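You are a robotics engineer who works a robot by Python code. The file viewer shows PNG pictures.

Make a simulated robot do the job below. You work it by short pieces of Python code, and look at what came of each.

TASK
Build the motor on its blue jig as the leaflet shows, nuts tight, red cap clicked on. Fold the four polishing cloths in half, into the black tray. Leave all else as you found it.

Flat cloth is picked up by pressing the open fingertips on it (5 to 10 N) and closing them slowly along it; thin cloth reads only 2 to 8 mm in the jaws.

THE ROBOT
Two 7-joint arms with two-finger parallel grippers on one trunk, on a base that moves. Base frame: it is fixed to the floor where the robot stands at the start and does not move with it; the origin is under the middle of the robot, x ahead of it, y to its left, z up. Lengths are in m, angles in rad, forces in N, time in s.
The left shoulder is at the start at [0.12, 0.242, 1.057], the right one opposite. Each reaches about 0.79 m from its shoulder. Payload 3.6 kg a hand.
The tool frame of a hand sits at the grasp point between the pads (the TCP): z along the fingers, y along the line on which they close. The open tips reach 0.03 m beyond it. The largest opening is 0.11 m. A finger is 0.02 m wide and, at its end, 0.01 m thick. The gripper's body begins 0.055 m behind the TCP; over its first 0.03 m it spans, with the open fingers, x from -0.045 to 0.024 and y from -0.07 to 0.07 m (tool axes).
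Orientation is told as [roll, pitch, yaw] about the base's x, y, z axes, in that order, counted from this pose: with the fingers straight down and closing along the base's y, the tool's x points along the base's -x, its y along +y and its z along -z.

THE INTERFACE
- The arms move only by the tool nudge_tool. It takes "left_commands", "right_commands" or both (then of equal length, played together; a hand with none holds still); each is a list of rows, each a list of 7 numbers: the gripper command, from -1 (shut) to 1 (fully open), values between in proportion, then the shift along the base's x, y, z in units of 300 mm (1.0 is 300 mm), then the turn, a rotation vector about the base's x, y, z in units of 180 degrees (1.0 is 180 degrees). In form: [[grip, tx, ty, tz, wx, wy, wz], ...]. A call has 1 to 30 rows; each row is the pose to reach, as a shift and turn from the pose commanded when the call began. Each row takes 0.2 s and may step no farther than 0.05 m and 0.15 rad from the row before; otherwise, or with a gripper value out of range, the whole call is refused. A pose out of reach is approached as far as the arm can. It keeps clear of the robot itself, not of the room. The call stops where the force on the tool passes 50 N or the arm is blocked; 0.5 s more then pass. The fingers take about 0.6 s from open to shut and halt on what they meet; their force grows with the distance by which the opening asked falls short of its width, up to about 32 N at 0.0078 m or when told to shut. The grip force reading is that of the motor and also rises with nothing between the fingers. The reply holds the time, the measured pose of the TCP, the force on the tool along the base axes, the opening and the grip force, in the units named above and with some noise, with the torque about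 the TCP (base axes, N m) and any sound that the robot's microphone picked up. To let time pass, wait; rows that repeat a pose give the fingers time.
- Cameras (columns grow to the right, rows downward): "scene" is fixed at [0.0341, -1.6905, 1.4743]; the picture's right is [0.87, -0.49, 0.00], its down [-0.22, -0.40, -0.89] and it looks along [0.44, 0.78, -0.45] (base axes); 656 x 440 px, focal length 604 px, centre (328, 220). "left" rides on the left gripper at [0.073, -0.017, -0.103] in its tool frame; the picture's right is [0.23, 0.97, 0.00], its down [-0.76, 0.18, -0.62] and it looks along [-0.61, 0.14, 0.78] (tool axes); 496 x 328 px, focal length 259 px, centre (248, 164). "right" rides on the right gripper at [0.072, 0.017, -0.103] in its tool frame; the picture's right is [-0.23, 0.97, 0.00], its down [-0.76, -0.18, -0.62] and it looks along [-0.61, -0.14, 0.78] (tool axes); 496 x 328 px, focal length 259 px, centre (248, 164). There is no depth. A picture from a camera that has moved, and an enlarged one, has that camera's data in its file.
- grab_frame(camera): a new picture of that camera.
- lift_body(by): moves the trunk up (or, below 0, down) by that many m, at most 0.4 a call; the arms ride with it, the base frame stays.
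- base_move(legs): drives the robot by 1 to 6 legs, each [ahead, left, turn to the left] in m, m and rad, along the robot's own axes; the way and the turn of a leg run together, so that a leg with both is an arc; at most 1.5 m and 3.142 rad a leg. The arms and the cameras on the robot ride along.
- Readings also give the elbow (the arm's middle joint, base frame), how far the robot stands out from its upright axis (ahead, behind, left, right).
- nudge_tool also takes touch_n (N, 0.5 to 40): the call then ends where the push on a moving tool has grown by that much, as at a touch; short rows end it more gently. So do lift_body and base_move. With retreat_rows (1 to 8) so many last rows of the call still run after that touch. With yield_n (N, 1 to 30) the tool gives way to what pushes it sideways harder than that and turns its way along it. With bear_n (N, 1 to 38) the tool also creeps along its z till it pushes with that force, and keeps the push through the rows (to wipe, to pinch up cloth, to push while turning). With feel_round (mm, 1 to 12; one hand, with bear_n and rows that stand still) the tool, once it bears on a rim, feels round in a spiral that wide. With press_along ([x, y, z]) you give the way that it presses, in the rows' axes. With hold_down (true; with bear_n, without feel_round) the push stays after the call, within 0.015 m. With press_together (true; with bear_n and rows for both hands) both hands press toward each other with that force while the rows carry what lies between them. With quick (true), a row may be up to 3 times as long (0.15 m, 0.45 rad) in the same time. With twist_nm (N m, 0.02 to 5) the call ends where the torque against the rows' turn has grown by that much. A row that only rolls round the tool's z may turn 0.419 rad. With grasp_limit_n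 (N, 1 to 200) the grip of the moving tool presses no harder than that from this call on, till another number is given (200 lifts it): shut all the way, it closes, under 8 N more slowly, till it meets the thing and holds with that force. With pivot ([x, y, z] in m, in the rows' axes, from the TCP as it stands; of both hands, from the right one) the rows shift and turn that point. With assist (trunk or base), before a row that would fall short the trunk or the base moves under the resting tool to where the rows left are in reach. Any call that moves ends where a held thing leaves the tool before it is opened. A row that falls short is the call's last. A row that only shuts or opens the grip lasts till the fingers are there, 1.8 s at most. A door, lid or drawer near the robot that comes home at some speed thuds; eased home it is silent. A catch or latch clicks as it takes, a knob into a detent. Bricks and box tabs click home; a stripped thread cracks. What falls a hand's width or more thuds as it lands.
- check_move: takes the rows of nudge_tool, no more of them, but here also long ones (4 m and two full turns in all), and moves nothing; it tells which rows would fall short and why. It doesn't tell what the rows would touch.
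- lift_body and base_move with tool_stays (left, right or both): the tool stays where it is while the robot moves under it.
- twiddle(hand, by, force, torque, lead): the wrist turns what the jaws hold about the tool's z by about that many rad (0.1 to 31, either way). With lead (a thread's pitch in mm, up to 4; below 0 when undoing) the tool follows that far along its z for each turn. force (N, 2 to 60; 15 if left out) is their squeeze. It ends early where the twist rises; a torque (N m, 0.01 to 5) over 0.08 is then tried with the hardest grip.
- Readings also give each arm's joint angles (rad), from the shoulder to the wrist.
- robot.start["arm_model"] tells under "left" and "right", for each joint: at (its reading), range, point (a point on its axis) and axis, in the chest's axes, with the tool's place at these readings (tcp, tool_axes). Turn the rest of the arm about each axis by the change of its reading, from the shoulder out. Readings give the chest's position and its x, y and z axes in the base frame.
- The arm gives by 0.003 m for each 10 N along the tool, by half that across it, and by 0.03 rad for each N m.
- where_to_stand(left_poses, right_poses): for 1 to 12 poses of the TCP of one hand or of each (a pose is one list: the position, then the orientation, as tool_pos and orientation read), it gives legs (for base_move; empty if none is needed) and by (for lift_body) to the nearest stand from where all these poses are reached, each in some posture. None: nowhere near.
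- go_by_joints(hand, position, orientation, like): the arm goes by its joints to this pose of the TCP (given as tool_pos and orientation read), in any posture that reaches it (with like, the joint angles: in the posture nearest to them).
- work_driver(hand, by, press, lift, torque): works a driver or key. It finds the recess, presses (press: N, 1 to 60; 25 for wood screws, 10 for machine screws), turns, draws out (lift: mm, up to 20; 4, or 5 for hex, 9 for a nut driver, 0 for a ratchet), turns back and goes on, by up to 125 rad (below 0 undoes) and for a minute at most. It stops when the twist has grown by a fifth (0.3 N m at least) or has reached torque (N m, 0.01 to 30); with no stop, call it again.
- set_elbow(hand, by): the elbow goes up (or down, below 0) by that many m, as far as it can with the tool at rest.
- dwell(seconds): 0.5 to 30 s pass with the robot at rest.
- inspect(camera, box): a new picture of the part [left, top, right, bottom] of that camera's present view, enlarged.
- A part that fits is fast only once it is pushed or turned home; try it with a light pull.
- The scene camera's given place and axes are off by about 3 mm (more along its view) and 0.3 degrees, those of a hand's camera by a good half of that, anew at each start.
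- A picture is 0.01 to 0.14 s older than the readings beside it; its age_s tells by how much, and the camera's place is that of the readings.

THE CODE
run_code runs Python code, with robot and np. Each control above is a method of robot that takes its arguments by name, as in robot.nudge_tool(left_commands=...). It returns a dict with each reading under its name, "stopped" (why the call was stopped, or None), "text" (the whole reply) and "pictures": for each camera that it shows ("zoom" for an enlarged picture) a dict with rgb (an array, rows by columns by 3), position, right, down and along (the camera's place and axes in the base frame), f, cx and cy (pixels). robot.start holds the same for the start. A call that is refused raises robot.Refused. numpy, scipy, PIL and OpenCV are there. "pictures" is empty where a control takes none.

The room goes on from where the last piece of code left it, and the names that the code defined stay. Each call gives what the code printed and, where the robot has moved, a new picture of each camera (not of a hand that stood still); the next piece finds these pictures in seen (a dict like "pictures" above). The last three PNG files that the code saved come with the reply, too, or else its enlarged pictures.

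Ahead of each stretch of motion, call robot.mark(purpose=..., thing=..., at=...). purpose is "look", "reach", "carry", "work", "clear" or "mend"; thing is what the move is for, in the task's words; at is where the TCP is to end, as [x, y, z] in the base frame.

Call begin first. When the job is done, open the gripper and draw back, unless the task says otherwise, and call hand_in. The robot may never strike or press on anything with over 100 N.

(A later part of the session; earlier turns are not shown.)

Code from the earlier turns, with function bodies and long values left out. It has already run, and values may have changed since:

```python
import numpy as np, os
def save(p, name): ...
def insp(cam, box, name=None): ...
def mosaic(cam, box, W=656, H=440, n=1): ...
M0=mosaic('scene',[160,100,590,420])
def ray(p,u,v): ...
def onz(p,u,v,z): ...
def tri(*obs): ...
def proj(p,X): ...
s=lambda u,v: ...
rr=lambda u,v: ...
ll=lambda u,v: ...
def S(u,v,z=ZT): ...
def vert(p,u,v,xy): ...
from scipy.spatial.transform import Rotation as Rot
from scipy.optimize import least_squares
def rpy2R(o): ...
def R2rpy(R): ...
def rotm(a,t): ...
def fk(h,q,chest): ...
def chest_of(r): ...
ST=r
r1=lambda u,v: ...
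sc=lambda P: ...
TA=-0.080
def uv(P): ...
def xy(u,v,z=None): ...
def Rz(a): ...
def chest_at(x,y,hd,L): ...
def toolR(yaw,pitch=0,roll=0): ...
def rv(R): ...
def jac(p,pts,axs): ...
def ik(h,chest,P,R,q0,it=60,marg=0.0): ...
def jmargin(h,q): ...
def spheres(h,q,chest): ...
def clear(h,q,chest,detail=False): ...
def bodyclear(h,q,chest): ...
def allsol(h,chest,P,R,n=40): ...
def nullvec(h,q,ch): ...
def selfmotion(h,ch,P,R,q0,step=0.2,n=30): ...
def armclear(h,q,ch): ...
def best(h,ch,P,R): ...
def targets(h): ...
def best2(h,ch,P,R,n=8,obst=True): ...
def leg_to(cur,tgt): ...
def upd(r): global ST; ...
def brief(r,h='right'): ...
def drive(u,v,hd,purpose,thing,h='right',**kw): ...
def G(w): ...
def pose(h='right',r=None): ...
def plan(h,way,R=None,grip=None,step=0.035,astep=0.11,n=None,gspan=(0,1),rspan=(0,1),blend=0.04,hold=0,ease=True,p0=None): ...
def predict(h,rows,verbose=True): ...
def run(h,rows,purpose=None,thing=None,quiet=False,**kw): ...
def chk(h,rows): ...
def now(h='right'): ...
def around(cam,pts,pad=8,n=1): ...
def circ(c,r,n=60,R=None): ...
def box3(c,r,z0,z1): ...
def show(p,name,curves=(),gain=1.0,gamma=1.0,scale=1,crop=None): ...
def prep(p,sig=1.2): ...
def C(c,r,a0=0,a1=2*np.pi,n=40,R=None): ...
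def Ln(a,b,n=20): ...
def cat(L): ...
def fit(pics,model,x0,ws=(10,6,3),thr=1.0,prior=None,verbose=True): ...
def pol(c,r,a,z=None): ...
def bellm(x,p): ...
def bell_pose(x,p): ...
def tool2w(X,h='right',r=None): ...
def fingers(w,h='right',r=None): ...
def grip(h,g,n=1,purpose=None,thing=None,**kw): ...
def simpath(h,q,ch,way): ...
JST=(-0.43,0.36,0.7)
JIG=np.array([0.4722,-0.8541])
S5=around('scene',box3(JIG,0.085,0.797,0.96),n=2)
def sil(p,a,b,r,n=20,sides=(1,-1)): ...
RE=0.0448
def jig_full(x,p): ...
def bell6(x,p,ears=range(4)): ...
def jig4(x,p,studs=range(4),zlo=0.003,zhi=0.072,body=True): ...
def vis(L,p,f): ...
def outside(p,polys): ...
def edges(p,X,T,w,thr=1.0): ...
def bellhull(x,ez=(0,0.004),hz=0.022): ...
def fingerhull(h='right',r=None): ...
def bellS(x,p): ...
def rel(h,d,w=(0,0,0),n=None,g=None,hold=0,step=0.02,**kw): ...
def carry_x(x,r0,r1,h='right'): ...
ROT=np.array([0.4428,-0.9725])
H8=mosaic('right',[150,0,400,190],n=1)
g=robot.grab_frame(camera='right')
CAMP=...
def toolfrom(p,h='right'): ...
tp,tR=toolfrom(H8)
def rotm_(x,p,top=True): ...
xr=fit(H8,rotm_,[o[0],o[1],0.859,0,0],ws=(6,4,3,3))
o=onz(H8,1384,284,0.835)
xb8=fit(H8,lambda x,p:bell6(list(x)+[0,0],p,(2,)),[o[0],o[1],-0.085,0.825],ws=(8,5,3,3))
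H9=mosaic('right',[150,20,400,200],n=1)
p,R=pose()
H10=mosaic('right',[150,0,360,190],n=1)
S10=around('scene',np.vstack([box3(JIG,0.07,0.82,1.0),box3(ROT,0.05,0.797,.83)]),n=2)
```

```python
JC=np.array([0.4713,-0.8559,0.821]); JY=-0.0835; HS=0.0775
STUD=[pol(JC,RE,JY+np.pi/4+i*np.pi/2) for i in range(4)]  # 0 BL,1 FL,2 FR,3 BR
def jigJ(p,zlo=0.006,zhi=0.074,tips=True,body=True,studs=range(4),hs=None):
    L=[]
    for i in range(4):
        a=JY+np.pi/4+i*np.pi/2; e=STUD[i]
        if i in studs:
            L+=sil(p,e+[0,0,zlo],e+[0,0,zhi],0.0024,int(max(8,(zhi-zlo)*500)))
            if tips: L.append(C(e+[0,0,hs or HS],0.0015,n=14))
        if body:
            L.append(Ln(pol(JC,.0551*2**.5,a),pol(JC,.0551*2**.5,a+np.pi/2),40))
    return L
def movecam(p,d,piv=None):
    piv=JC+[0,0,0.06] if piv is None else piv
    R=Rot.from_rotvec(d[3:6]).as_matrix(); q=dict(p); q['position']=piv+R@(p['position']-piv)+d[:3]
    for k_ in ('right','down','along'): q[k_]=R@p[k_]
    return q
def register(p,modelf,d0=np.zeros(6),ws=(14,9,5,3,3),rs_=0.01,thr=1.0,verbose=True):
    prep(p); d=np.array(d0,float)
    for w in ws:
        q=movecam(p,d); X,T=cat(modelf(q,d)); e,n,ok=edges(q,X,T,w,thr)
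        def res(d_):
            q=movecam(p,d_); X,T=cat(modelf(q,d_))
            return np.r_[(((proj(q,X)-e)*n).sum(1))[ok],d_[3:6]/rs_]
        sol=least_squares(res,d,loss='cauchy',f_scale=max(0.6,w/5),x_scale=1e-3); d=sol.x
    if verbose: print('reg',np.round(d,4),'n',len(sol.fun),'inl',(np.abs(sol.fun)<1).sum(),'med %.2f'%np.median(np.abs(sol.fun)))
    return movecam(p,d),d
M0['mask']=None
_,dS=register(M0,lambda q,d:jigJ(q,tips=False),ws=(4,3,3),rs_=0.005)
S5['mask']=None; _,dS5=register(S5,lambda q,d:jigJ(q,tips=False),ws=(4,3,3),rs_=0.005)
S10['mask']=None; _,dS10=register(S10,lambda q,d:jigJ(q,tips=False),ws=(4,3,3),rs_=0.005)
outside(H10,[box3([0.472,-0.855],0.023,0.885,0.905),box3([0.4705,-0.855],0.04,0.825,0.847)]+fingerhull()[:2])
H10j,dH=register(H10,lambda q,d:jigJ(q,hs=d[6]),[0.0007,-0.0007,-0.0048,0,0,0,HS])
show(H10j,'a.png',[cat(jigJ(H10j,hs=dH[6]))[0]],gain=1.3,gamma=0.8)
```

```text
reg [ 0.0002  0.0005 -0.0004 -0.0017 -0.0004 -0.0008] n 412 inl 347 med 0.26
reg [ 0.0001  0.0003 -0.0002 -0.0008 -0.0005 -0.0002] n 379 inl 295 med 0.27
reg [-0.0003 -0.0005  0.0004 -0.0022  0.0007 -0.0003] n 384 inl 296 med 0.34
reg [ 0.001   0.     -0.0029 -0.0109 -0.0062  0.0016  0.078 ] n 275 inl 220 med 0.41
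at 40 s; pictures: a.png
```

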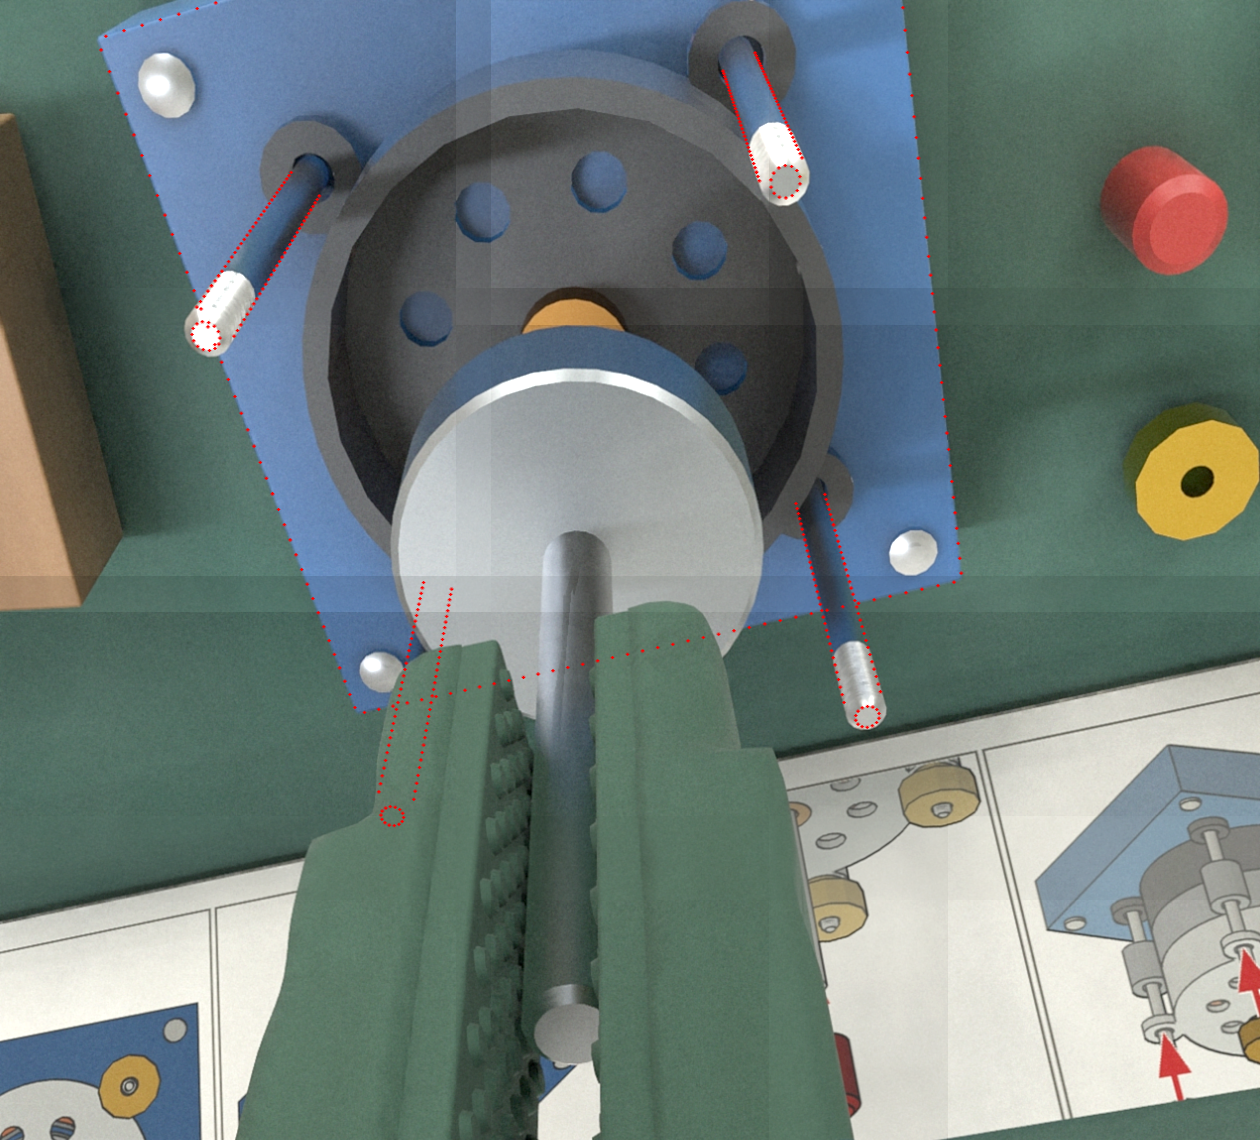

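```python
HS=0.078
DS=(dS+dS5+dS10)/3
S10j=movecam(S10,dS10); S10j['cam']='S'; H10j['cam']='H'
def rotor2(x,p):
    cx,cy,z,tx,ty,r1,hb,hl,ht=x; R=Rot.from_rotvec([tx,ty,0]).as_matrix(); o=np.array([cx,cy,z]); T=lambda v:o+R@np.array(v,float)
    if p['cam']=='H':
        return [C(T([0,0,0]),r1,1.7,5.0,n=60,R=R),C(T([0,0,-.001]),r1+.001,1.7,5.0,n=60,R=R),C(T([0,0,-hb]),r1+.001,2.9,3.8,n=20,R=R),C(T([0,0,ht]),.003,2.4,6.4,n=24,R=R)]+sil(p,T([0,0,0.003]),T([0,0,0.018]),0.004,20)
    return [C(T([0,0,0]),r1,-3.5,-.6,n=40,R=R),C(T([0,0,-hb]),r1+.001,-3.3,-.8,n=30,R=R)]+sil(p,T([0,0,0.003]),T([0,0,0.028]),0.004,25)+sil(p,T([0,0,-0.002]),T([0,0,-hb+.001]),r1+.001,15)+sil(p,T([0,0,-0.038]),T([0,0,-0.048]),0.004,20)+[C(T([0,0,-hl]),.003,-3.,-1.1,n=10,R=R)]
X,e=tri((S10j,472/1.5,674/1.5),(H10j,577,557)); print(X,e); X2=onz(H10j,566,1033,X[2]+0.085); print(X2, vert(S10j,475/1.5,892/1.5,X[:2]))
H10j['mask']=None
xr=fit([S10j,H10j],rotor2,[X[0],X[1],X[2],0,0,.021,.017,.052,.085],ws=(8,5,3,3))
outside(H10j,[box3(xr[:2],0.023,xr[2]-0.018,xr[2])]+fingerhull()[:2])
def bell2(x,p):
    L=bell6([x[0],x[1],x[2],JC[2],0,0],p,(1,2) if p['cam']=='H' else (2,3)); return L if p['cam']=='H' else L[:7]
xbj=fit([S10j,H10j],bell2,[JC[0],JC[1],JY],ws=(6,4,3))
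show(H10j,'a.png',[cat(rotor2(xr,H10j))[0],(cat(bell2(xbj,H10j))[0],1)],gain=1.3,gamma=0.8)
show(S10j,'b.png',[cat(rotor2(xr,S10j))[0],(cat(bell2(xbj,S10j))[0],1)],gain=1.3,gamma=0.8,scale=2,crop=(200,600,1100,1500))
tip=np.array(xr[:3])+Rot.from_rotvec([xr[3],xr[4],0]).as_matrix()@[0,0,-xr[7]]; print('tip',tip,'bearing',xbj[:2],JC[2]+0.0099)
```

```text
[ 0.4739 -0.855   0.8992] [0.0004, 0.0004]
[ 0.4744 -0.8547  0.9842] [ 0.4743 -0.8552  0.8466]
fit [ 0.4744 -0.8551  0.8994 -0.0006 -0.0034  0.0212  0.0167  0.0524  0.0841] n 364 inl 311 med 0.34
fit [ 0.4716 -0.8557 -0.0924] n 458 inl 261 med 0.86
tip [ 0.4745 -0.8551  0.8469] bearing [ 0.4716 -0.8557] 0.8309
at 40 s; pictures: a.png, b.png
```

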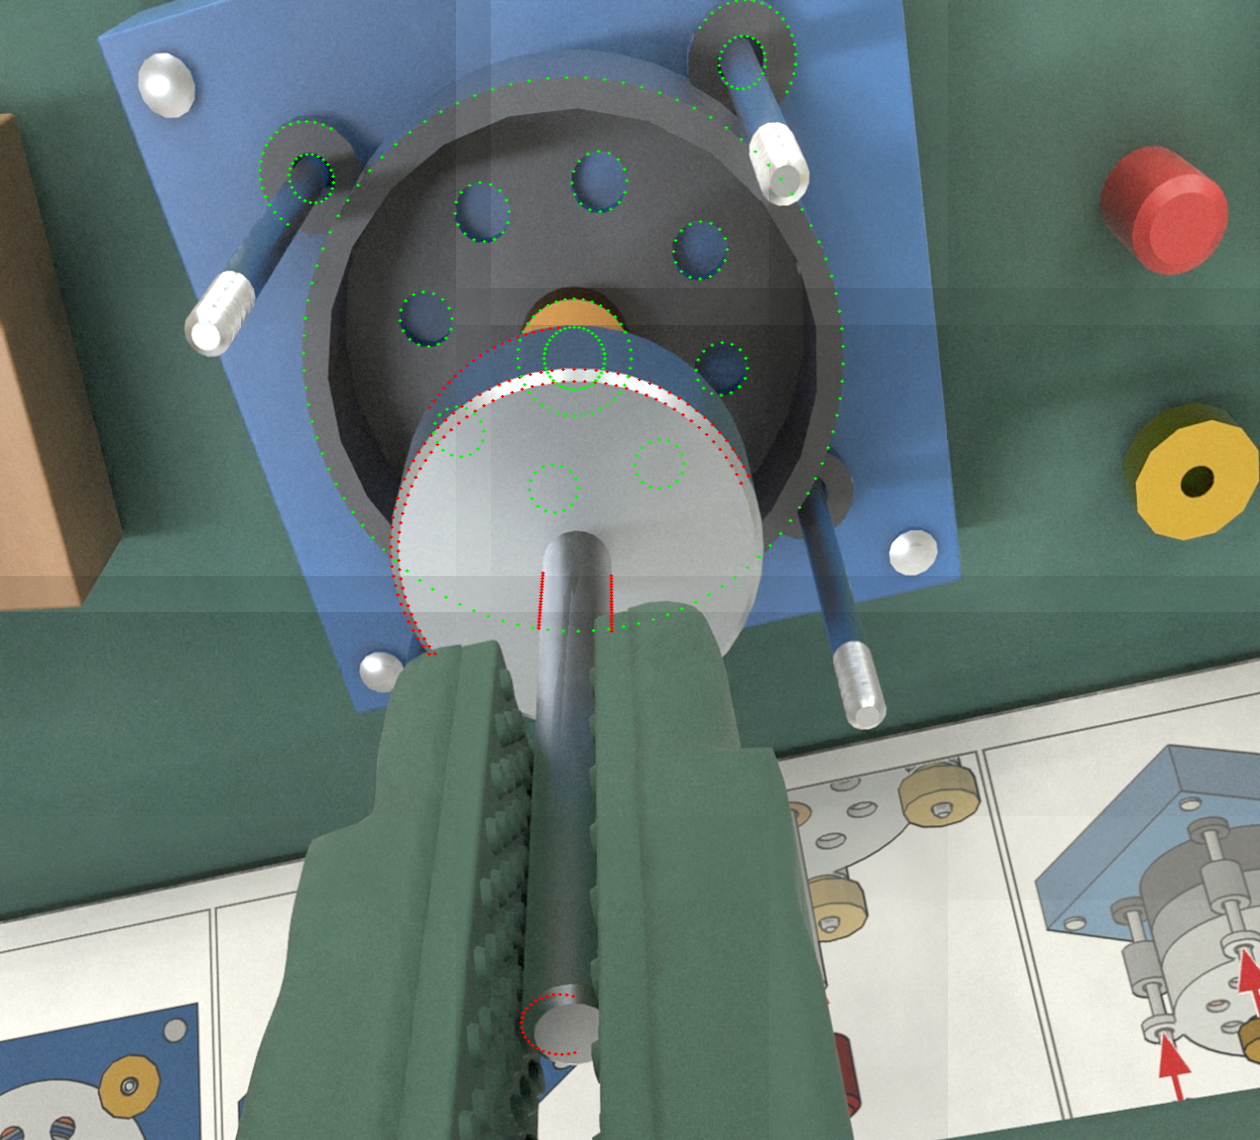

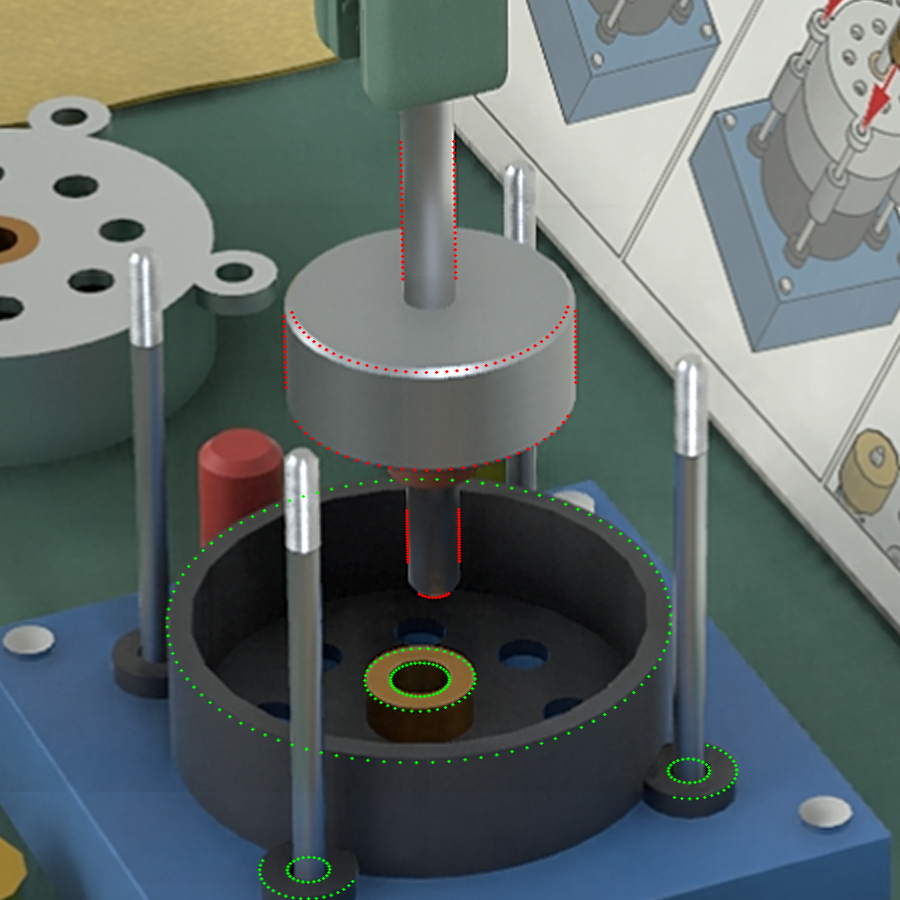

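```python
p,R=pose()
zs=np.linspace(0.005,0.044,9); rows=[[-1,-0.0029*min(1,z/0.008)/.3,-0.0006*min(1,z/0.008)/.3,-z/.3,0,0,0] for z in zs]
r=run('right',rows,'carry','rotor',touch_n=6)
S11=around('scene',box3(JIG,0.06,0.82,0.95),n=1); show(S11,'b.png',gain=1.3,gamma=0.8,scale=1.5)
```

```text
t 42.9 stopped stopped in row 9 (right hand): the force on the tool changed by as much as was asked; the commanded pose now lies on the row's line, as far along as the tool got | pos [ 0.4696 -0.8543  0.9363] uv [0.1018 0.2015 0.9363] ori [-0.001 -0.002 -0.103] F [0.0, -0.1, -1.3] M [-0.02, -0.04, 0.0] w 0.0076 gf 32.5
   q [-0.148  1.639 -0.365  2.009  1.684 -1.189  1.545] elbow [-0.013 -0.012  1.285] chest [-0.0246 -0.6364  1.2816] base [-0.0467, -0.652, 0.623]
    ["right joints allow a turn about the tool's z of: [1.396, -4.538]", "stopped in row 9 (right hand): the force on the tool changed by as much as was asked; the commanded pose now lies on the row's line, as far along as the tool got"]
at 43 s; pictures: scene, right, b.png
```

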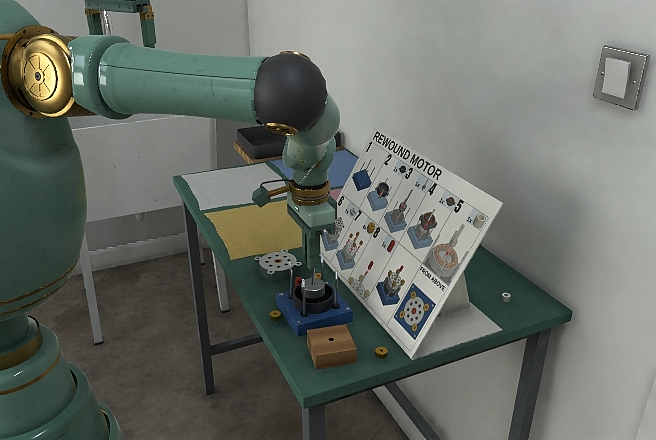

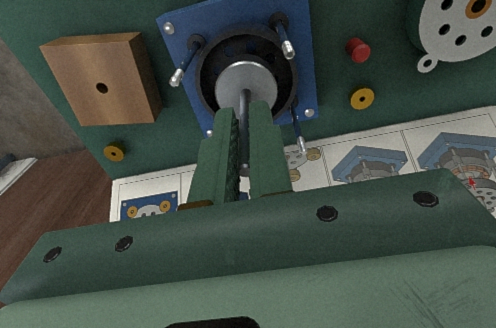

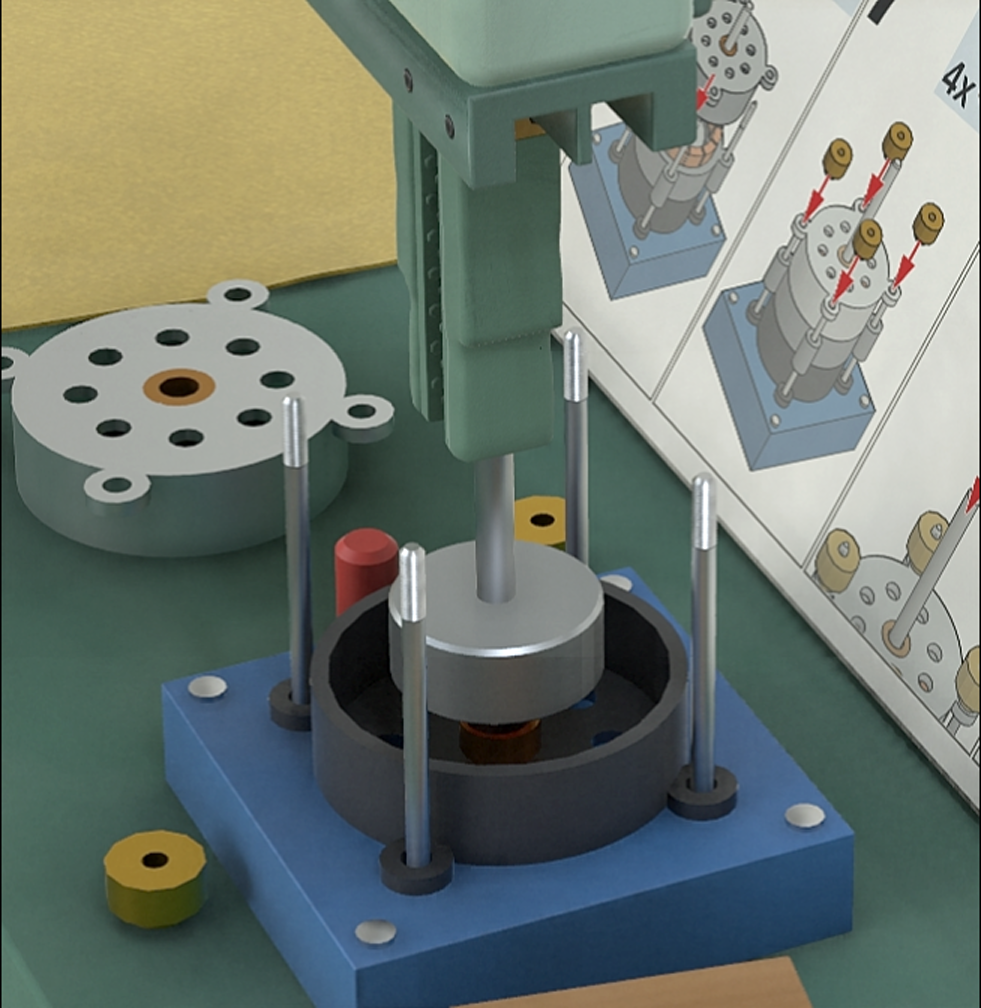

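```python
STAT=np.array([0.8427,-0.7125]); TILT=np.radians(24)
def Rt(yaw,tilt): return toolR(yaw,pitch=tilt)
print('up in tool', np.array([0,0,1.])@Rt(1.51,TILT))
def simR(h,q,ch,way):
    out=[]
    for P,R1 in way:
        p,R,_,_=fk(h,q,ch); w=rv(R1@R.T)
        n=int(max(np.linalg.norm(P-p)/0.03,np.linalg.norm(w)/0.1))+1; okk=True; cl=9
        for f in np.arange(1,n+1)/n:
            q,ok=ik(h,ch,p+(P-p)*f,Rot.from_rotvec(w*f).as_matrix()@R,q,it=15); okk&=ok; cl=min(cl,armclear(h,q,ch))
        out.append((q.copy(),okk,cl))
    return out
def stand3(st): b=xy(st[0],st[1]); return np.array([b[0],b[1],TA+st[2]])
def pre(P,R,st,cur=None):
    """pose now that the base move to stand st turns into P,R"""
    cur=np.array(ST['robot x, y, heading']) if cur is None else cur; t=stand3(st); D=Rz(cur[2]-t[2])
    return D@(np.array(P)-[t[0],t[1],0])+[cur[0],cur[1],0], D@R
Rs=Rt(np.pi/2-0.062,TILT)
Pg=np.array([STAT[0],STAT[1],0.799+0.014])-Rs@[0,0,0.022]; print(Pg)
for st in ((-0.165,0.45,0.9),(-0.165,0.52,0.9),(-0.165,0.58,0.9),(-0.16,0.52,1.05)):
    P1,R1=pre(Pg+[0,0,0.30],Rs,st); p,R=pose(); q=np.array(ST['right_joint angles'])
    o=simR('right',q,chest_of(ST),[(p+[0,0,0.07],R),(P1,R1)]); q=o[-1][0]; print(st,uv(P1).round(3),q.round(2),o[-1][1])
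    t=stand3(st); ch=chest_at(*t,0.22)
    for q,ok,cl in simR('right',q,ch,[(Pg+[0,0,0.1],Rs),(Pg,Rs),(Pg+[0,0,0.3],Rs)]): print('    ',q.round(2),ok,'%.3f'%cl,clear('right',q,ch,True),uv(fk('right',q,ch)[2][3]).round(2))
    t=stand3(JST); ch=chest_at(*t,0.22); Rj=Rt(-0.09,TILT)
    for q,ok,cl in simR('right',q,ch,[(xy(0.114,0.2,1.0),Rj),(xy(0.114,0.2,0.875),Rj)]): print('   J',q.round(2),ok,'%.3f'%cl,clear('right',q,ch,True),uv(fk('right',q,ch)[2][3]).round(2))
```

```text
up in tool [ 0.4067  0.     -0.9135]
[ 0.8433 -0.7036  0.8331]
(-0.165, 0.45, 0.9) [0.173 0.172 1.133] [-0.3   2.03  0.1   1.76  2.4  -1.93  0.2 ] True
     [-1.09  2.03  0.37  1.61  1.99 -1.35  0.09] True 0.057 (np.float64(0.038), 'body', np.float64(0.018), 'body') [0.36 0.28 1.31]
     [-1.15  2.41  0.07  1.41  2.24 -0.76 -0.19] False 0.034 (np.float64(0.088), 'body', np.float64(-0.021), 'body') [0.36 0.39 1.33]
     [-0.35  2.47 -0.28  1.78  2.56 -1.34 -0.24] True 0.037 (np.float64(0.119), 'body', np.float64(0.018), 'body') [0.29 0.31 1.49]
   J [-0.65  2.22 -0.2   1.69  2.86 -1.13  0.75] False 0.154 (np.float64(0.129), 'box', np.float64(0.316), 'wrist') [0.04 0.11 1.4 ]
   J [-1.15  2.21  0.1   1.46  2.86 -0.93  0.59] False 0.093 (np.float64(0.065), 'box', np.float64(0.305), 'wrist') [0.07 0.14 1.32]
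(-0.165, 0.52, 0.9) [0.159 0.103 1.133] [ 0.11  2.01 -0.35  1.83  2.31 -1.87  0.06] True
     [-0.04  1.35 -0.23  1.68  1.75 -1.98  0.16] True 0.057 (np.float64(0.038), 'body', np.float64(0.018), 'body') [0.3  0.24 1.2 ]
     [ 0.07  1.06 -0.32  1.43  1.43 -1.88 -0.01] True -0.036 (np.float64(-0.036), 'fore', np.float64(0.018), 'body') [0.28 0.26 1.12]
     [ 0.09  2.07 -0.38  1.84  2.31 -1.78  0.  ] True -0.012 (np.float64(0.119), 'body', np.float64(0.018), 'body') [0.29 0.25 1.42]
   J [-0.61  2.06 -0.08  1.69  2.68 -1.27  0.95] True 0.154 (np.float64(0.129), 'box', np.float64(0.316), 'wrist') [0.03 0.07 1.38]
   J [-1.15  2.15  0.18  1.46  2.76 -0.97  0.68] False 0.094 (np.float64(0.065), 'box', np.float64(0.304), 'wrist') [0.06 0.12 1.31]
(-0.165, 0.58, 0.9) [0.147 0.045 1.133] [ 0.33  2.09 -0.67  1.85  2.25 -1.72 -0.14] True
     [ 0.22  1.65 -0.82  1.69  1.76 -1.48 -0.06] True 0.057 (np.float64(0.038), 'body', np.float64(0.018), 'body') [0.31 0.29 1.29]
     [ 0.21  1.37 -0.84  1.44  1.55 -1.42 -0.11] True 0.017 (np.float64(0.017), 'fore', np.float64(0.018), 'body') [0.31 0.3  1.2 ]
     [ 0.33  2.11 -0.68  1.86  2.25 -1.7  -0.16] True 0.034 (np.float64(0.119), 'body', np.float64(0.018), 'body') [0.26 0.28 1.43]
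   J [-0.6   2.02 -0.04  1.69  2.64 -1.32  1.01] True 0.154 (np.float64(0.129), 'box', np.float64(0.316), 'wrist') [0.03 0.06 1.37]
   J [-1.15  2.14  0.19  1.46  2.74 -0.98  0.69] False 0.094 (np.float64(0.065), 'box', np.float64(0.303), 'wrist') [0.06 0.12 1.31]
(-0.16, 0.52, 1.05) [0.109 0.02  1.133] [ 0.41  2.2  -0.84  1.93  2.28 -1.63 -0.1 ] True
     [ 0.31  1.75 -1.04  1.78  1.79 -1.35  0.03] True 0.057 (np.float64(0.038), 'body', np.float64(0.018), 'body') [0.35 0.29 1.32]
     [ 0.27  1.48 -1.08  1.53  1.62 -1.26  0.01] True 0.041 (np.float64(0.041), 'fore', np.float64(0.018), 'body') [0.35 0.31 1.23]
     [ 0.42  2.21 -0.85  1.94  2.28 -1.62 -0.11] True 0.051 (np.float64(0.119), 'body', np.float64(0.018), 'body') [0.28 0.28 1.45]
   J [-0.6   1.99 -0.02  1.69  2.62 -1.35  1.04] True 0.154 (np.float64(0.129), 'box', np.float64(0.316), 'wrist') [0.02 0.05 1.36]
   J [-1.15  2.13  0.2   1.46  2.73 -0.98  0.7 ] False 0.094 (np.float64(0.065), 'box', np.float64(0.303), 'wrist') [0.06 0.12 1.31]
at 43 s; pictures: none, as the robot has not moved
```

```python
for tilt,st,jst in ((TILT,(-0.16,0.52,1.05),(-0.35,0.36,0.7)),(TILT,(-0.16,0.55,1.05),(-0.36,0.42,0.7)),(TILT,(-0.16,0.55,1.05),(-0.36,0.36,0.5)),(0,(-0.16,0.48,0.95),JST)):
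    Rs=Rt(np.pi/2-0.062,tilt); Pg=np.array([STAT[0],STAT[1],0.799+0.014])-Rs@[0,0,0.022]
    P1,R1=pre(Pg+[0,0,0.30],Rs,st); p,R=pose(); q=np.array(ST['right_joint angles'])
    o=simR('right',q,chest_of(ST),[(p+[0,0,0.07],R),(P1,R1)]); q=o[-1][0]; print(tilt,st,jst,uv(P1).round(3),q.round(2),o[-1][1])
    t=stand3(st); ch=chest_at(*t,0.22)
    for q,ok,cl in simR('right',q,ch,[(Pg,Rs),(Pg+[0,0,0.3],Rs)]): print('    ',q.round(2),ok,'%.3f'%cl,clear('right',q,ch,True),uv(fk('right',q,ch)[2][3]).round(2))
    t=stand3(jst); ch=chest_at(*t,0.22); Rj=Rt(-0.09,tilt); print('    hand after drive',uv(fk('right',q,ch)[0]).round(3))
    for q,ok,cl in simR('right',q,ch,[(xy(0.114,0.2,1.0),Rj),(xy(0.114,0.2,0.875),Rj)]): print('   J',q.round(2),ok,'%.3f'%cl,clear('right',q,ch,True),uv(fk('right',q,ch)[2][3]).round(2))
```

```text
0.4188790204786391 (-0.16, 0.52, 1.05) (-0.35, 0.36, 0.7) [0.109 0.02  1.133] [ 0.41  2.2  -0.84  1.93  2.28 -1.63 -0.1 ] True
     [ 0.27  1.48 -1.08  1.53  1.62 -1.27  0.01] True 0.041 (np.float64(0.041), 'fore', np.float64(0.018), 'body') [0.35 0.31 1.23]
     [ 0.42  2.21 -0.85  1.94  2.28 -1.62 -0.11] True 0.051 (np.float64(0.119), 'body', np.float64(0.018), 'body') [0.28 0.28 1.45]
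    hand after drive [0.187 0.017 1.133]
   J [-0.26  1.96 -0.34  2.04  2.41 -1.2   1.2 ] True 0.154 (np.float64(0.129), 'box', np.float64(0.316), 'wrist') [0.08 0.02 1.37]
   J [-1.15  1.92  0.26  1.8   2.25 -0.93  1.08] False 0.091 (np.float64(0.067), 'box', np.float64(0.315), 'wrist') [0.12 0.06 1.29]
0.4188790204786391 (-0.16, 0.55, 1.05) (-0.36, 0.42, 0.7) [ 0.099 -0.008  1.133] [ 0.48  2.25 -0.95  1.93  2.25 -1.58 -0.19] True
     [ 0.35  1.53 -1.25  1.53  1.62 -1.14 -0.05] True 0.043 (np.float64(0.043), 'fore', np.float64(0.018), 'body') [0.35 0.33 1.25]
     [ 0.49  2.25 -0.96  1.94  2.24 -1.57 -0.2 ] True 0.052 (np.float64(0.119), 'body', np.float64(0.018), 'body') [0.27 0.3  1.45]
    hand after drive [0.167 0.048 1.133]
   J [-0.01  1.98 -0.67  1.97  2.45 -1.21  1.  ] True 0.154 (np.float64(0.129), 'box', np.float64(0.316), 'wrist') [0.05 0.06 1.38]
   J [-0.18  1.51 -0.49  1.74  2.1  -1.34  1.14] True 0.091 (np.float64(0.067), 'box', np.float64(0.316), 'wrist') [0.05 0.04 1.24]
0.4188790204786391 (-0.16, 0.55, 1.05) (-0.36, 0.36, 0.5) [ 0.099 -0.008  1.133] [ 0.48  2.25 -0.95  1.93  2.25 -1.58 -0.19] True
     [ 0.35  1.53 -1.25  1.53  1.62 -1.14 -0.05] True 0.043 (np.float64(0.043), 'fore', np.float64(0.018), 'body') [0.35 0.33 1.25]
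     [ 0.49  2.25 -0.96  1.94  2.24 -1.57 -0.2 ] True 0.052 (np.float64(0.119), 'body', np.float64(0.018), 'body') [0.27 0.3  1.45]
    hand after drive [ 0.082 -0.109  1.133]
   J [-0.83  2.21  0.24  1.85  2.58 -1.2   1.11] True 0.154 (np.float64(0.129), 'box', np.float64(0.316), 'wrist') [0.06 0.04 1.38]
   J [-1.15  2.4   0.24  1.63  2.67 -0.83  0.79] False 0.095 (np.float64(0.064), 'box', np.float64(0.299), 'wrist') [0.1  0.1  1.33]
0 (-0.16, 0.48, 0.95) (-0.43, 0.36, 0.7) [0.148 0.106 1.135] [ 0.56  2.08 -0.78  1.88  2.37 -1.47 -0.28] True
     [ 0.43  1.49 -1.17  1.54  1.73 -0.88 -0.35] True 0.040 (np.float64(0.026), 'body', np.float64(0.018), 'body') [0.33 0.22 1.24]
     [ 0.58  2.08 -0.79  1.89  2.37 -1.47 -0.28] True 0.052 (np.float64(0.126), 'body', np.float64(0.018), 'body') [0.27 0.18 1.41]
    hand after drive [0.146 0.102 1.135]
   J [-0.04  1.85 -0.42  2.05  1.9  -1.13  1.44] True 0.228 (np.float64(0.169), 'box', np.float64(0.391), 'box') [-0.01 -0.    1.35]
   J [-0.11  1.31 -0.31  1.83  1.55 -1.39  1.47] True 0.166 (np.float64(0.108), 'box', np.float64(0.391), 'box') [-0.04 -0.01  1.19]
at 43 s; pictures: none, as the robot has not moved
```

```python
grip('right',G(0.03),1,'clear','rotor',quiet=True)
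SST=(-0.16,0.55,1.05)
Rs=Rt(np.pi/2-0.062,TILT); Pg=np.array([STAT[0],STAT[1],0.799+0.014])-Rs@[0,0,0.022]
P1,R1=pre(Pg+[0,0,0.30],Rs,SST); p,R=pose()
rows=plan('right',[p+[0,0,0.095],P1],R1,grip=G(0.10),rspan=(0.2,1),gspan=(0.2,0.8),blend=0.035,astep=0.145,step=0.04); print(len(rows)); predict('right',rows)
if chk('right',rows):
    run('right',rows,'reach','stator')
    drive(*SST,'reach','stator'); now()
```

```text
14
pred q [ 0.51  2.24 -0.96  1.94  2.25 -1.6  -0.17] True end (np.float64(0.209), 'body', np.float64(0.372), 'body') arm 0.294 worst 0.155 elbow [-0.11 -0.03  1.45]
check: every row is in reach
t 47.1 stopped None | pos [ 0.4499 -1.0635  1.1332] uv [ 0.0989 -0.0086  1.1332] ori [-0.004  0.421  1.166] F [0.1, -0.1, -0.1] M [0.01, 0.0, -0.01] w 0.0996 gf 0.1
   q [ 0.513  2.238 -0.962  1.939  2.236 -1.602 -0.176] elbow [-0.114 -0.028  1.446] chest [-0.0245 -0.6364  1.282 ] base [-0.0467, -0.652, 0.623]
    ["right joints allow a turn about the tool's z of: [3.665, -3.491]"]
t 50.7 stopped None | pos [ 0.8457 -0.6981  1.1331] uv [0.4642 0.3872 1.1331] ori [-0.004  0.421  1.516] F [0.2, -0.1, -0.2] M [0.02, 0.0, -0.01] w 0.0996 gf 0.0
   q [ 0.511  2.238 -0.962  1.941  2.236 -1.6   -0.175] elbow [0.271 0.294 1.446] chest [ 0.2536 -0.4609  1.2821] base [0.2372, -0.4824, 0.973]
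   wanted [ 0.2365 -0.486   0.97  ]
clear (np.float64(0.119), 'body', np.float64(0.017), 'body') arm 0.058
at 51 s; pictures: scene, right, left
```

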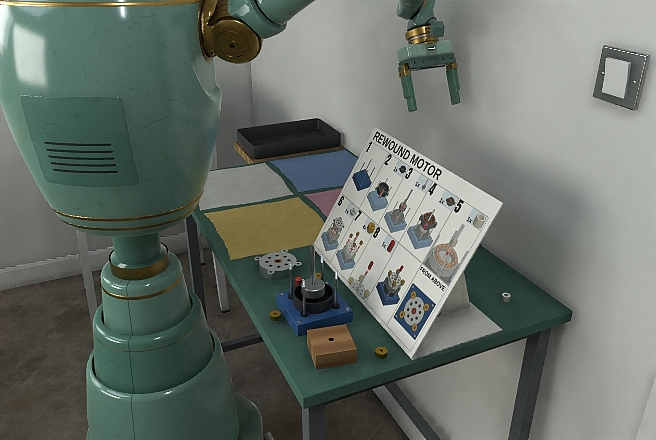

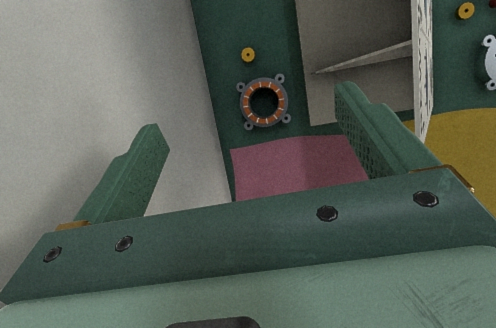

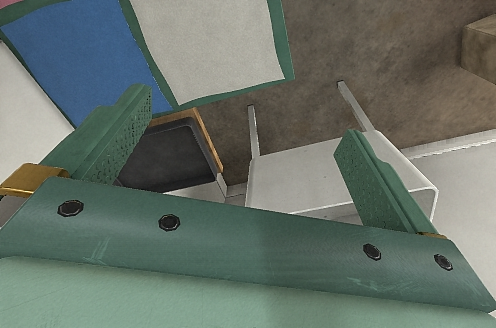

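```python
A12=around('right',box3(STAT,0.06,0.797,0.835),n=1)
ML3=mosaic('left',[0,0,330,220]); 
def stat_full(x,p):
    cx,cy,ya,zt,hw,rw,rwi,rb,re,reh,ro=x; c=np.array([cx,cy,zt]); L=[C([cx,cy,zt+hw],rwi,n=50),C([cx,cy,zt+hw],rw,n=60)]
    for i in range(4):
        a=ya+np.pi/4+i*np.pi/2; e=pol(c,RE,a); L+=[C(e,re,a-1.7,a+1.7,20),C(e,reh,n=20),C(c,ro,a+0.25,a+np.pi/2-0.25,20)]
    return L
show(A12,'a.png',[cat(stat_full([STAT[0],STAT[1],-0.062,0.826,0.007,0.0325,0.0245,0.0235,0.0074,0.0032,0.039],A12))[0]],gain=1.3,gamma=0.8,scale=2)
```

```text
at 51 s; pictures: a.png
```

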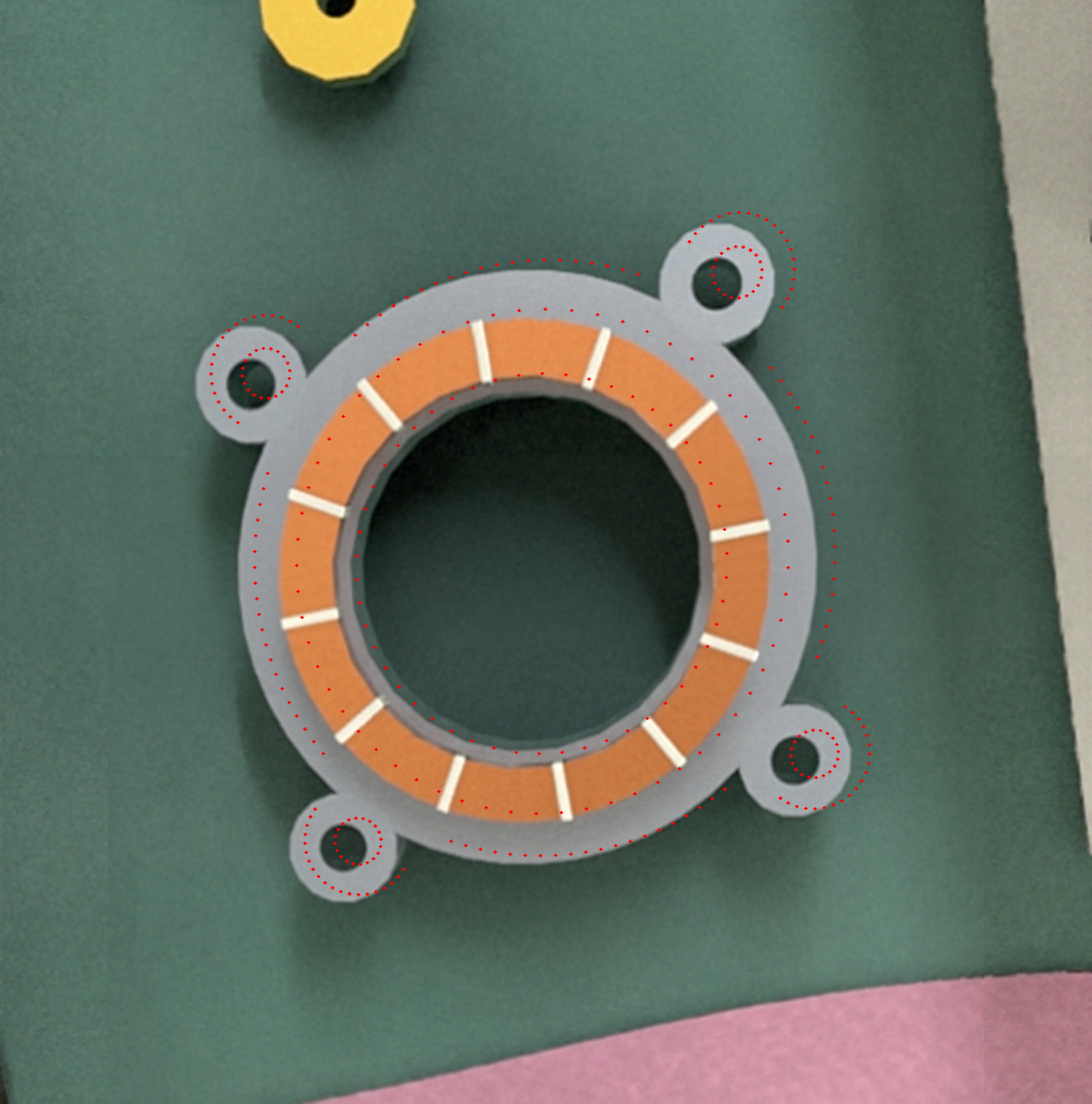

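```python
E=np.array([onz(A12,a/2,b/2,0.826) for a,b in [(716,284),(251,384),(343,847),(796,760)]]); c=E.mean(0); print(c)
x12=fit(A12,stat_full,[c[0],c[1],-0.062,0.826,0.007,0.0325,0.025,0.0235,0.0074,0.0032,0.039],ws=(5,3,3),prior=lambda x:np.array([(x[4]-0.007)*2e3,(x[7]-0.0235)*1e3]))
Pg=np.array([x12[0]-0.001,x12[1],0.799+0.014])-Rs@[0,0,0.022]
rows=plan('right',[Pg+[0,0,0.05]],Rs,step=0.035); predict('right',rows)
run('right',rows,'reach','stator'); now()
A13=around('right',box3(x12[:2],0.056,0.81,0.835),n=1)
x13=fit(A13,stat_full,x12,ws=(20,12,6,3,3),prior=lambda x:np.array([(x[4]-0.007)*2e3,(x[7]-0.0235)*1e3]))
show(A13,'a.png',[cat(stat_full(x13,A13))[0]],gain=1.3,gamma=0.8,scale=1)
```

```text
[ 0.8452 -0.712   0.826 ]
fit [ 0.8454 -0.7119 -0.0601  0.8224  0.0073  0.0327  0.0254  0.0235  0.0075  0.0032  0.0393] n 352 inl 340 med 0.10
pred q [ 0.42  1.67 -1.28  1.66  1.68 -1.19 -0.04] True end (np.float64(0.056), 'body', np.float64(0.017), 'body') arm 0.057 worst 0.017 elbow [0.35 0.32 1.29]
t 53.1 stopped None | pos [ 0.8439 -0.7041  0.8827] uv [0.4629 0.3811 0.8827] ori [0.    0.421 1.513] F [-0.2, 0.1, 0.0] M [-0.01, -0.04, 0.01] w 0.0996 gf 0.2
   q [ 0.367  1.674 -1.23   1.663  1.684 -1.185 -0.047] elbow [0.35  0.325 1.288] chest [ 0.253 -0.462  1.282] base [0.237, -0.4826, 0.973]
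    ["right joints allow a turn about the tool's z of: [2.967, -2.967]"]
clear (np.float64(0.055), 'body', np.float64(0.018), 'body') arm 0.058
fit [ 0.8455 -0.7124 -0.0632  0.8238  0.0076  0.0327  0.0255  0.0235  0.0075  0.0033  0.0392] n 340 inl 325 med 0.28
at 53 s; pictures: scene, right, a.png
```

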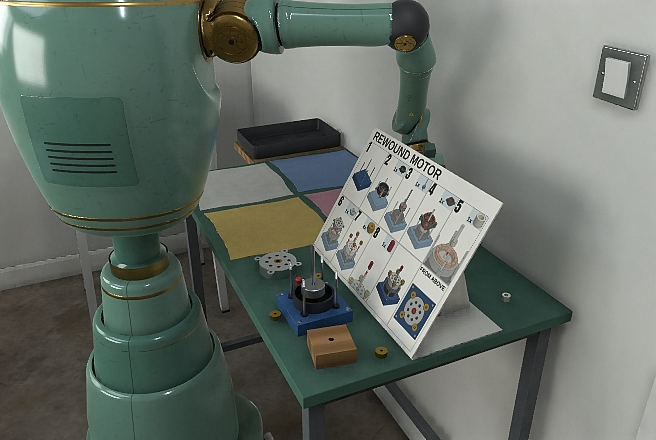

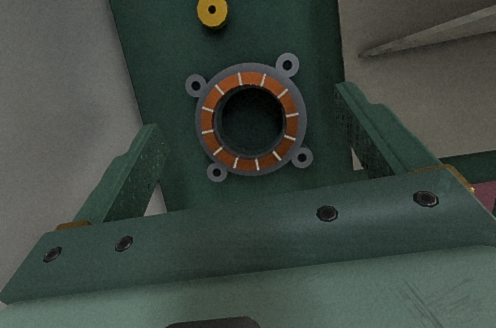

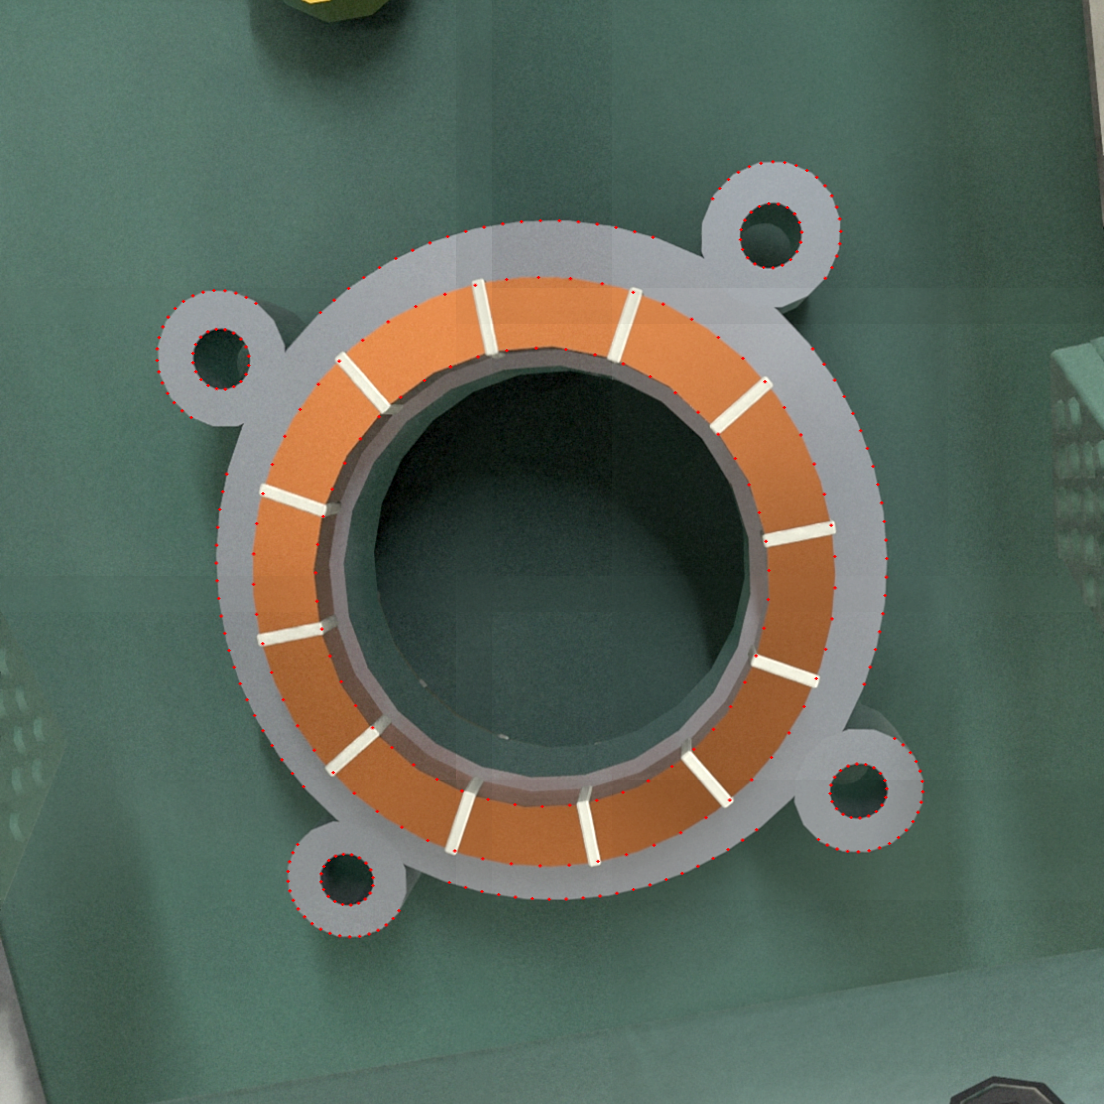

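```python
Pg=np.array([0.8444,-0.7122,0.8122])-Rs@[0,0,0.03]
run('right',plan('right',[Pg],Rs,step=0.018,grip=G(0.093)),'reach','stator'); now()
grip('right',-1.0)
```

```text
t 54.2 stopped None | pos [ 0.8454 -0.7003  0.8393] uv [0.4641 0.385  0.8393] ori [0.004 0.421 1.505] F [-0.3, 0.1, -0.2] M [-0.01, -0.05, 0.01] w 0.0927 gf 0.0
   q [ 0.349  1.546 -1.234  1.536  1.642 -1.161 -0.052] elbow [0.353 0.335 1.249] chest [ 0.2531 -0.462   1.282 ] base [0.237, -0.4826, 0.973]
    ["right joints allow a turn about the tool's z of: [2.967, -2.967]"]
clear (np.float64(0.047), 'fore', np.float64(0.016), 'body') arm 0.047
t 55.1 stopped None | pos [ 0.8453 -0.7002  0.8395] uv [0.464  0.3851 0.8395] ori [0.002 0.413 1.501] F [-1.5, 0.7, -0.2] M [-0.02, -0.05, -0.01] w 0.0761 gf 31.9
   q [ 0.347  1.55  -1.236  1.538  1.642 -1.152 -0.054] elbow [0.353 0.335 1.25 ] chest [ 0.2531 -0.4619  1.282 ] base [0.237, -0.4826, 0.973]
    ["right joints allow a turn about the tool's z of: [2.967, -2.967]"]
at 55 s; pictures: scene, right
```

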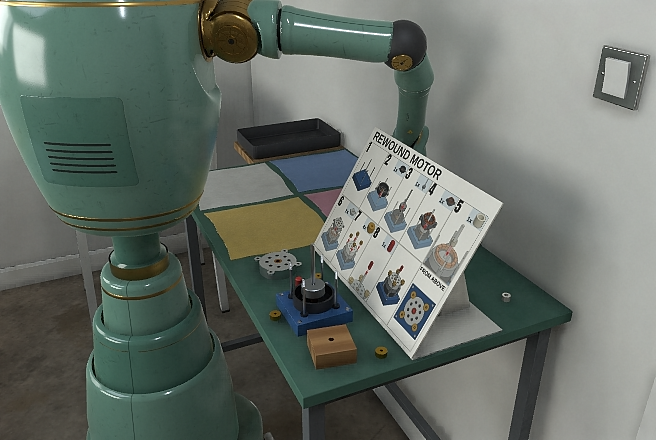

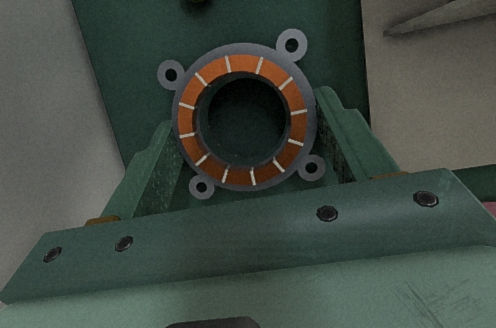

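```python
p,R=pose(); RG=R.copy()
run('right',plan('right',[p+[0,0,0.295]],None,step=0.035),'carry','stator')
JST2=(-0.36,0.42,0.7)
drive(*JST2,'carry','stator')
A14=mosaic('right',[150,15,340,210],n=1)
def stat6(x,p):
    cx,cy,ya,zt,tx,ty=x; R=Rot.from_rotvec([tx,ty,0]).as_matrix()@Rz(ya); o=np.array([cx,cy,zt]); T=lambda v:o+R@np.array(v,float)
    L=[C(T([0,0,.0076]),.0255,n=50,R=R),C(T([0,0,.0076]),.0327,n=60,R=R)]
    for i in range(4):
        a=np.pi/4+i*np.pi/2; e=T(pol([0,0,0],RE,a)); L+=[C(e,.0075,a-1.7,a+1.7,20,R=R),C(e,.00325,n=20,R=R),C(o,.0392,a+0.25,a+np.pi/2-0.25,16,R=R)]
    return L
def inhand(p0,R0_,x):  # part frame in tool frame
    Rp=Rot.from_rotvec([x[4],x[5],0]).as_matrix()@Rz(x[2]); return R0_.T@(np.array([x[0],x[1],x[3]])-p0), R0_.T@Rp
def outhand(p1,R1,ih):
    o=p1+R1@ih[0]; Rp=R1@ih[1]; z=Rp[:,2]; ax=np.cross([0,0,1],z); t=ax/max(np.linalg.norm(ax),1e-9)*np.arccos(np.clip(z[2],-1,1))
    Y=Rot.from_rotvec(t).as_matrix().T@Rp; return np.array([o[0],o[1],np.arctan2(Y[1,0],Y[0,0]),o[2],t[0],t[1]])
IH=inhand(p,RG,[0.8455+0.0008,-0.7124,-0.0632,0.8238,0,0])
tp,tR=toolfrom(A14); x14=fit(A14,stat6,outhand(tp,tR,IH),ws=(24,14,8,4,3)); IH=inhand(tp,tR,x14); print(IH)
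show(A14,'a.png',[cat(stat6(x14,A14))[0]],gain=1.3,gamma=0.8)
```

```text
t 58.3 stopped None | pos [ 0.8458 -0.7002  1.135 ] uv [0.4645 0.3852 1.135 ] ori [0.002 0.414 1.506] F [0.1, 0.0, -4.8] M [0.05, -0.01, 0.0] w 0.0761 gf 31.8
   q [ 0.517  2.239 -0.96   1.929  2.255 -1.611 -0.178] elbow [0.27  0.294 1.446] chest [ 0.2534 -0.4621  1.2818] base [0.237, -0.4826, 0.973]
    ["right joints allow a turn about the tool's z of: [3.665, -3.491]"]
t 60.8 stopped None | pos [ 0.523  -1.0135  1.1347] uv [0.1678 0.0471 1.1347] ori [0.001 0.417 1.154] F [0.3, 0.1, -5.0] M [0.03, 0.0, -0.01] w 0.0761 gf 31.9
   q [ 0.511  2.238 -0.955  1.932  2.255 -1.613 -0.171] elbow [-0.046  0.026  1.446] chest [ 0.0488 -0.5868  1.2817] base [0.0247, -0.6008, 0.623]
   wanted [ 0.0267 -0.5996  0.62  ]
fit [ 0.5185 -1.0254 -0.412   1.1193  0.0048  0.0037] n 327 inl 260 med 0.53
(array([ 0.0055, -0.001 ,  0.0195]), array([[-0.0051, -0.9135,  0.4069],
       [-1.    ,  0.0039, -0.0038],
       [ 0.0019, -0.4069, -0.9135]]))
at 61 s; pictures: scene, right, left, a.png
```

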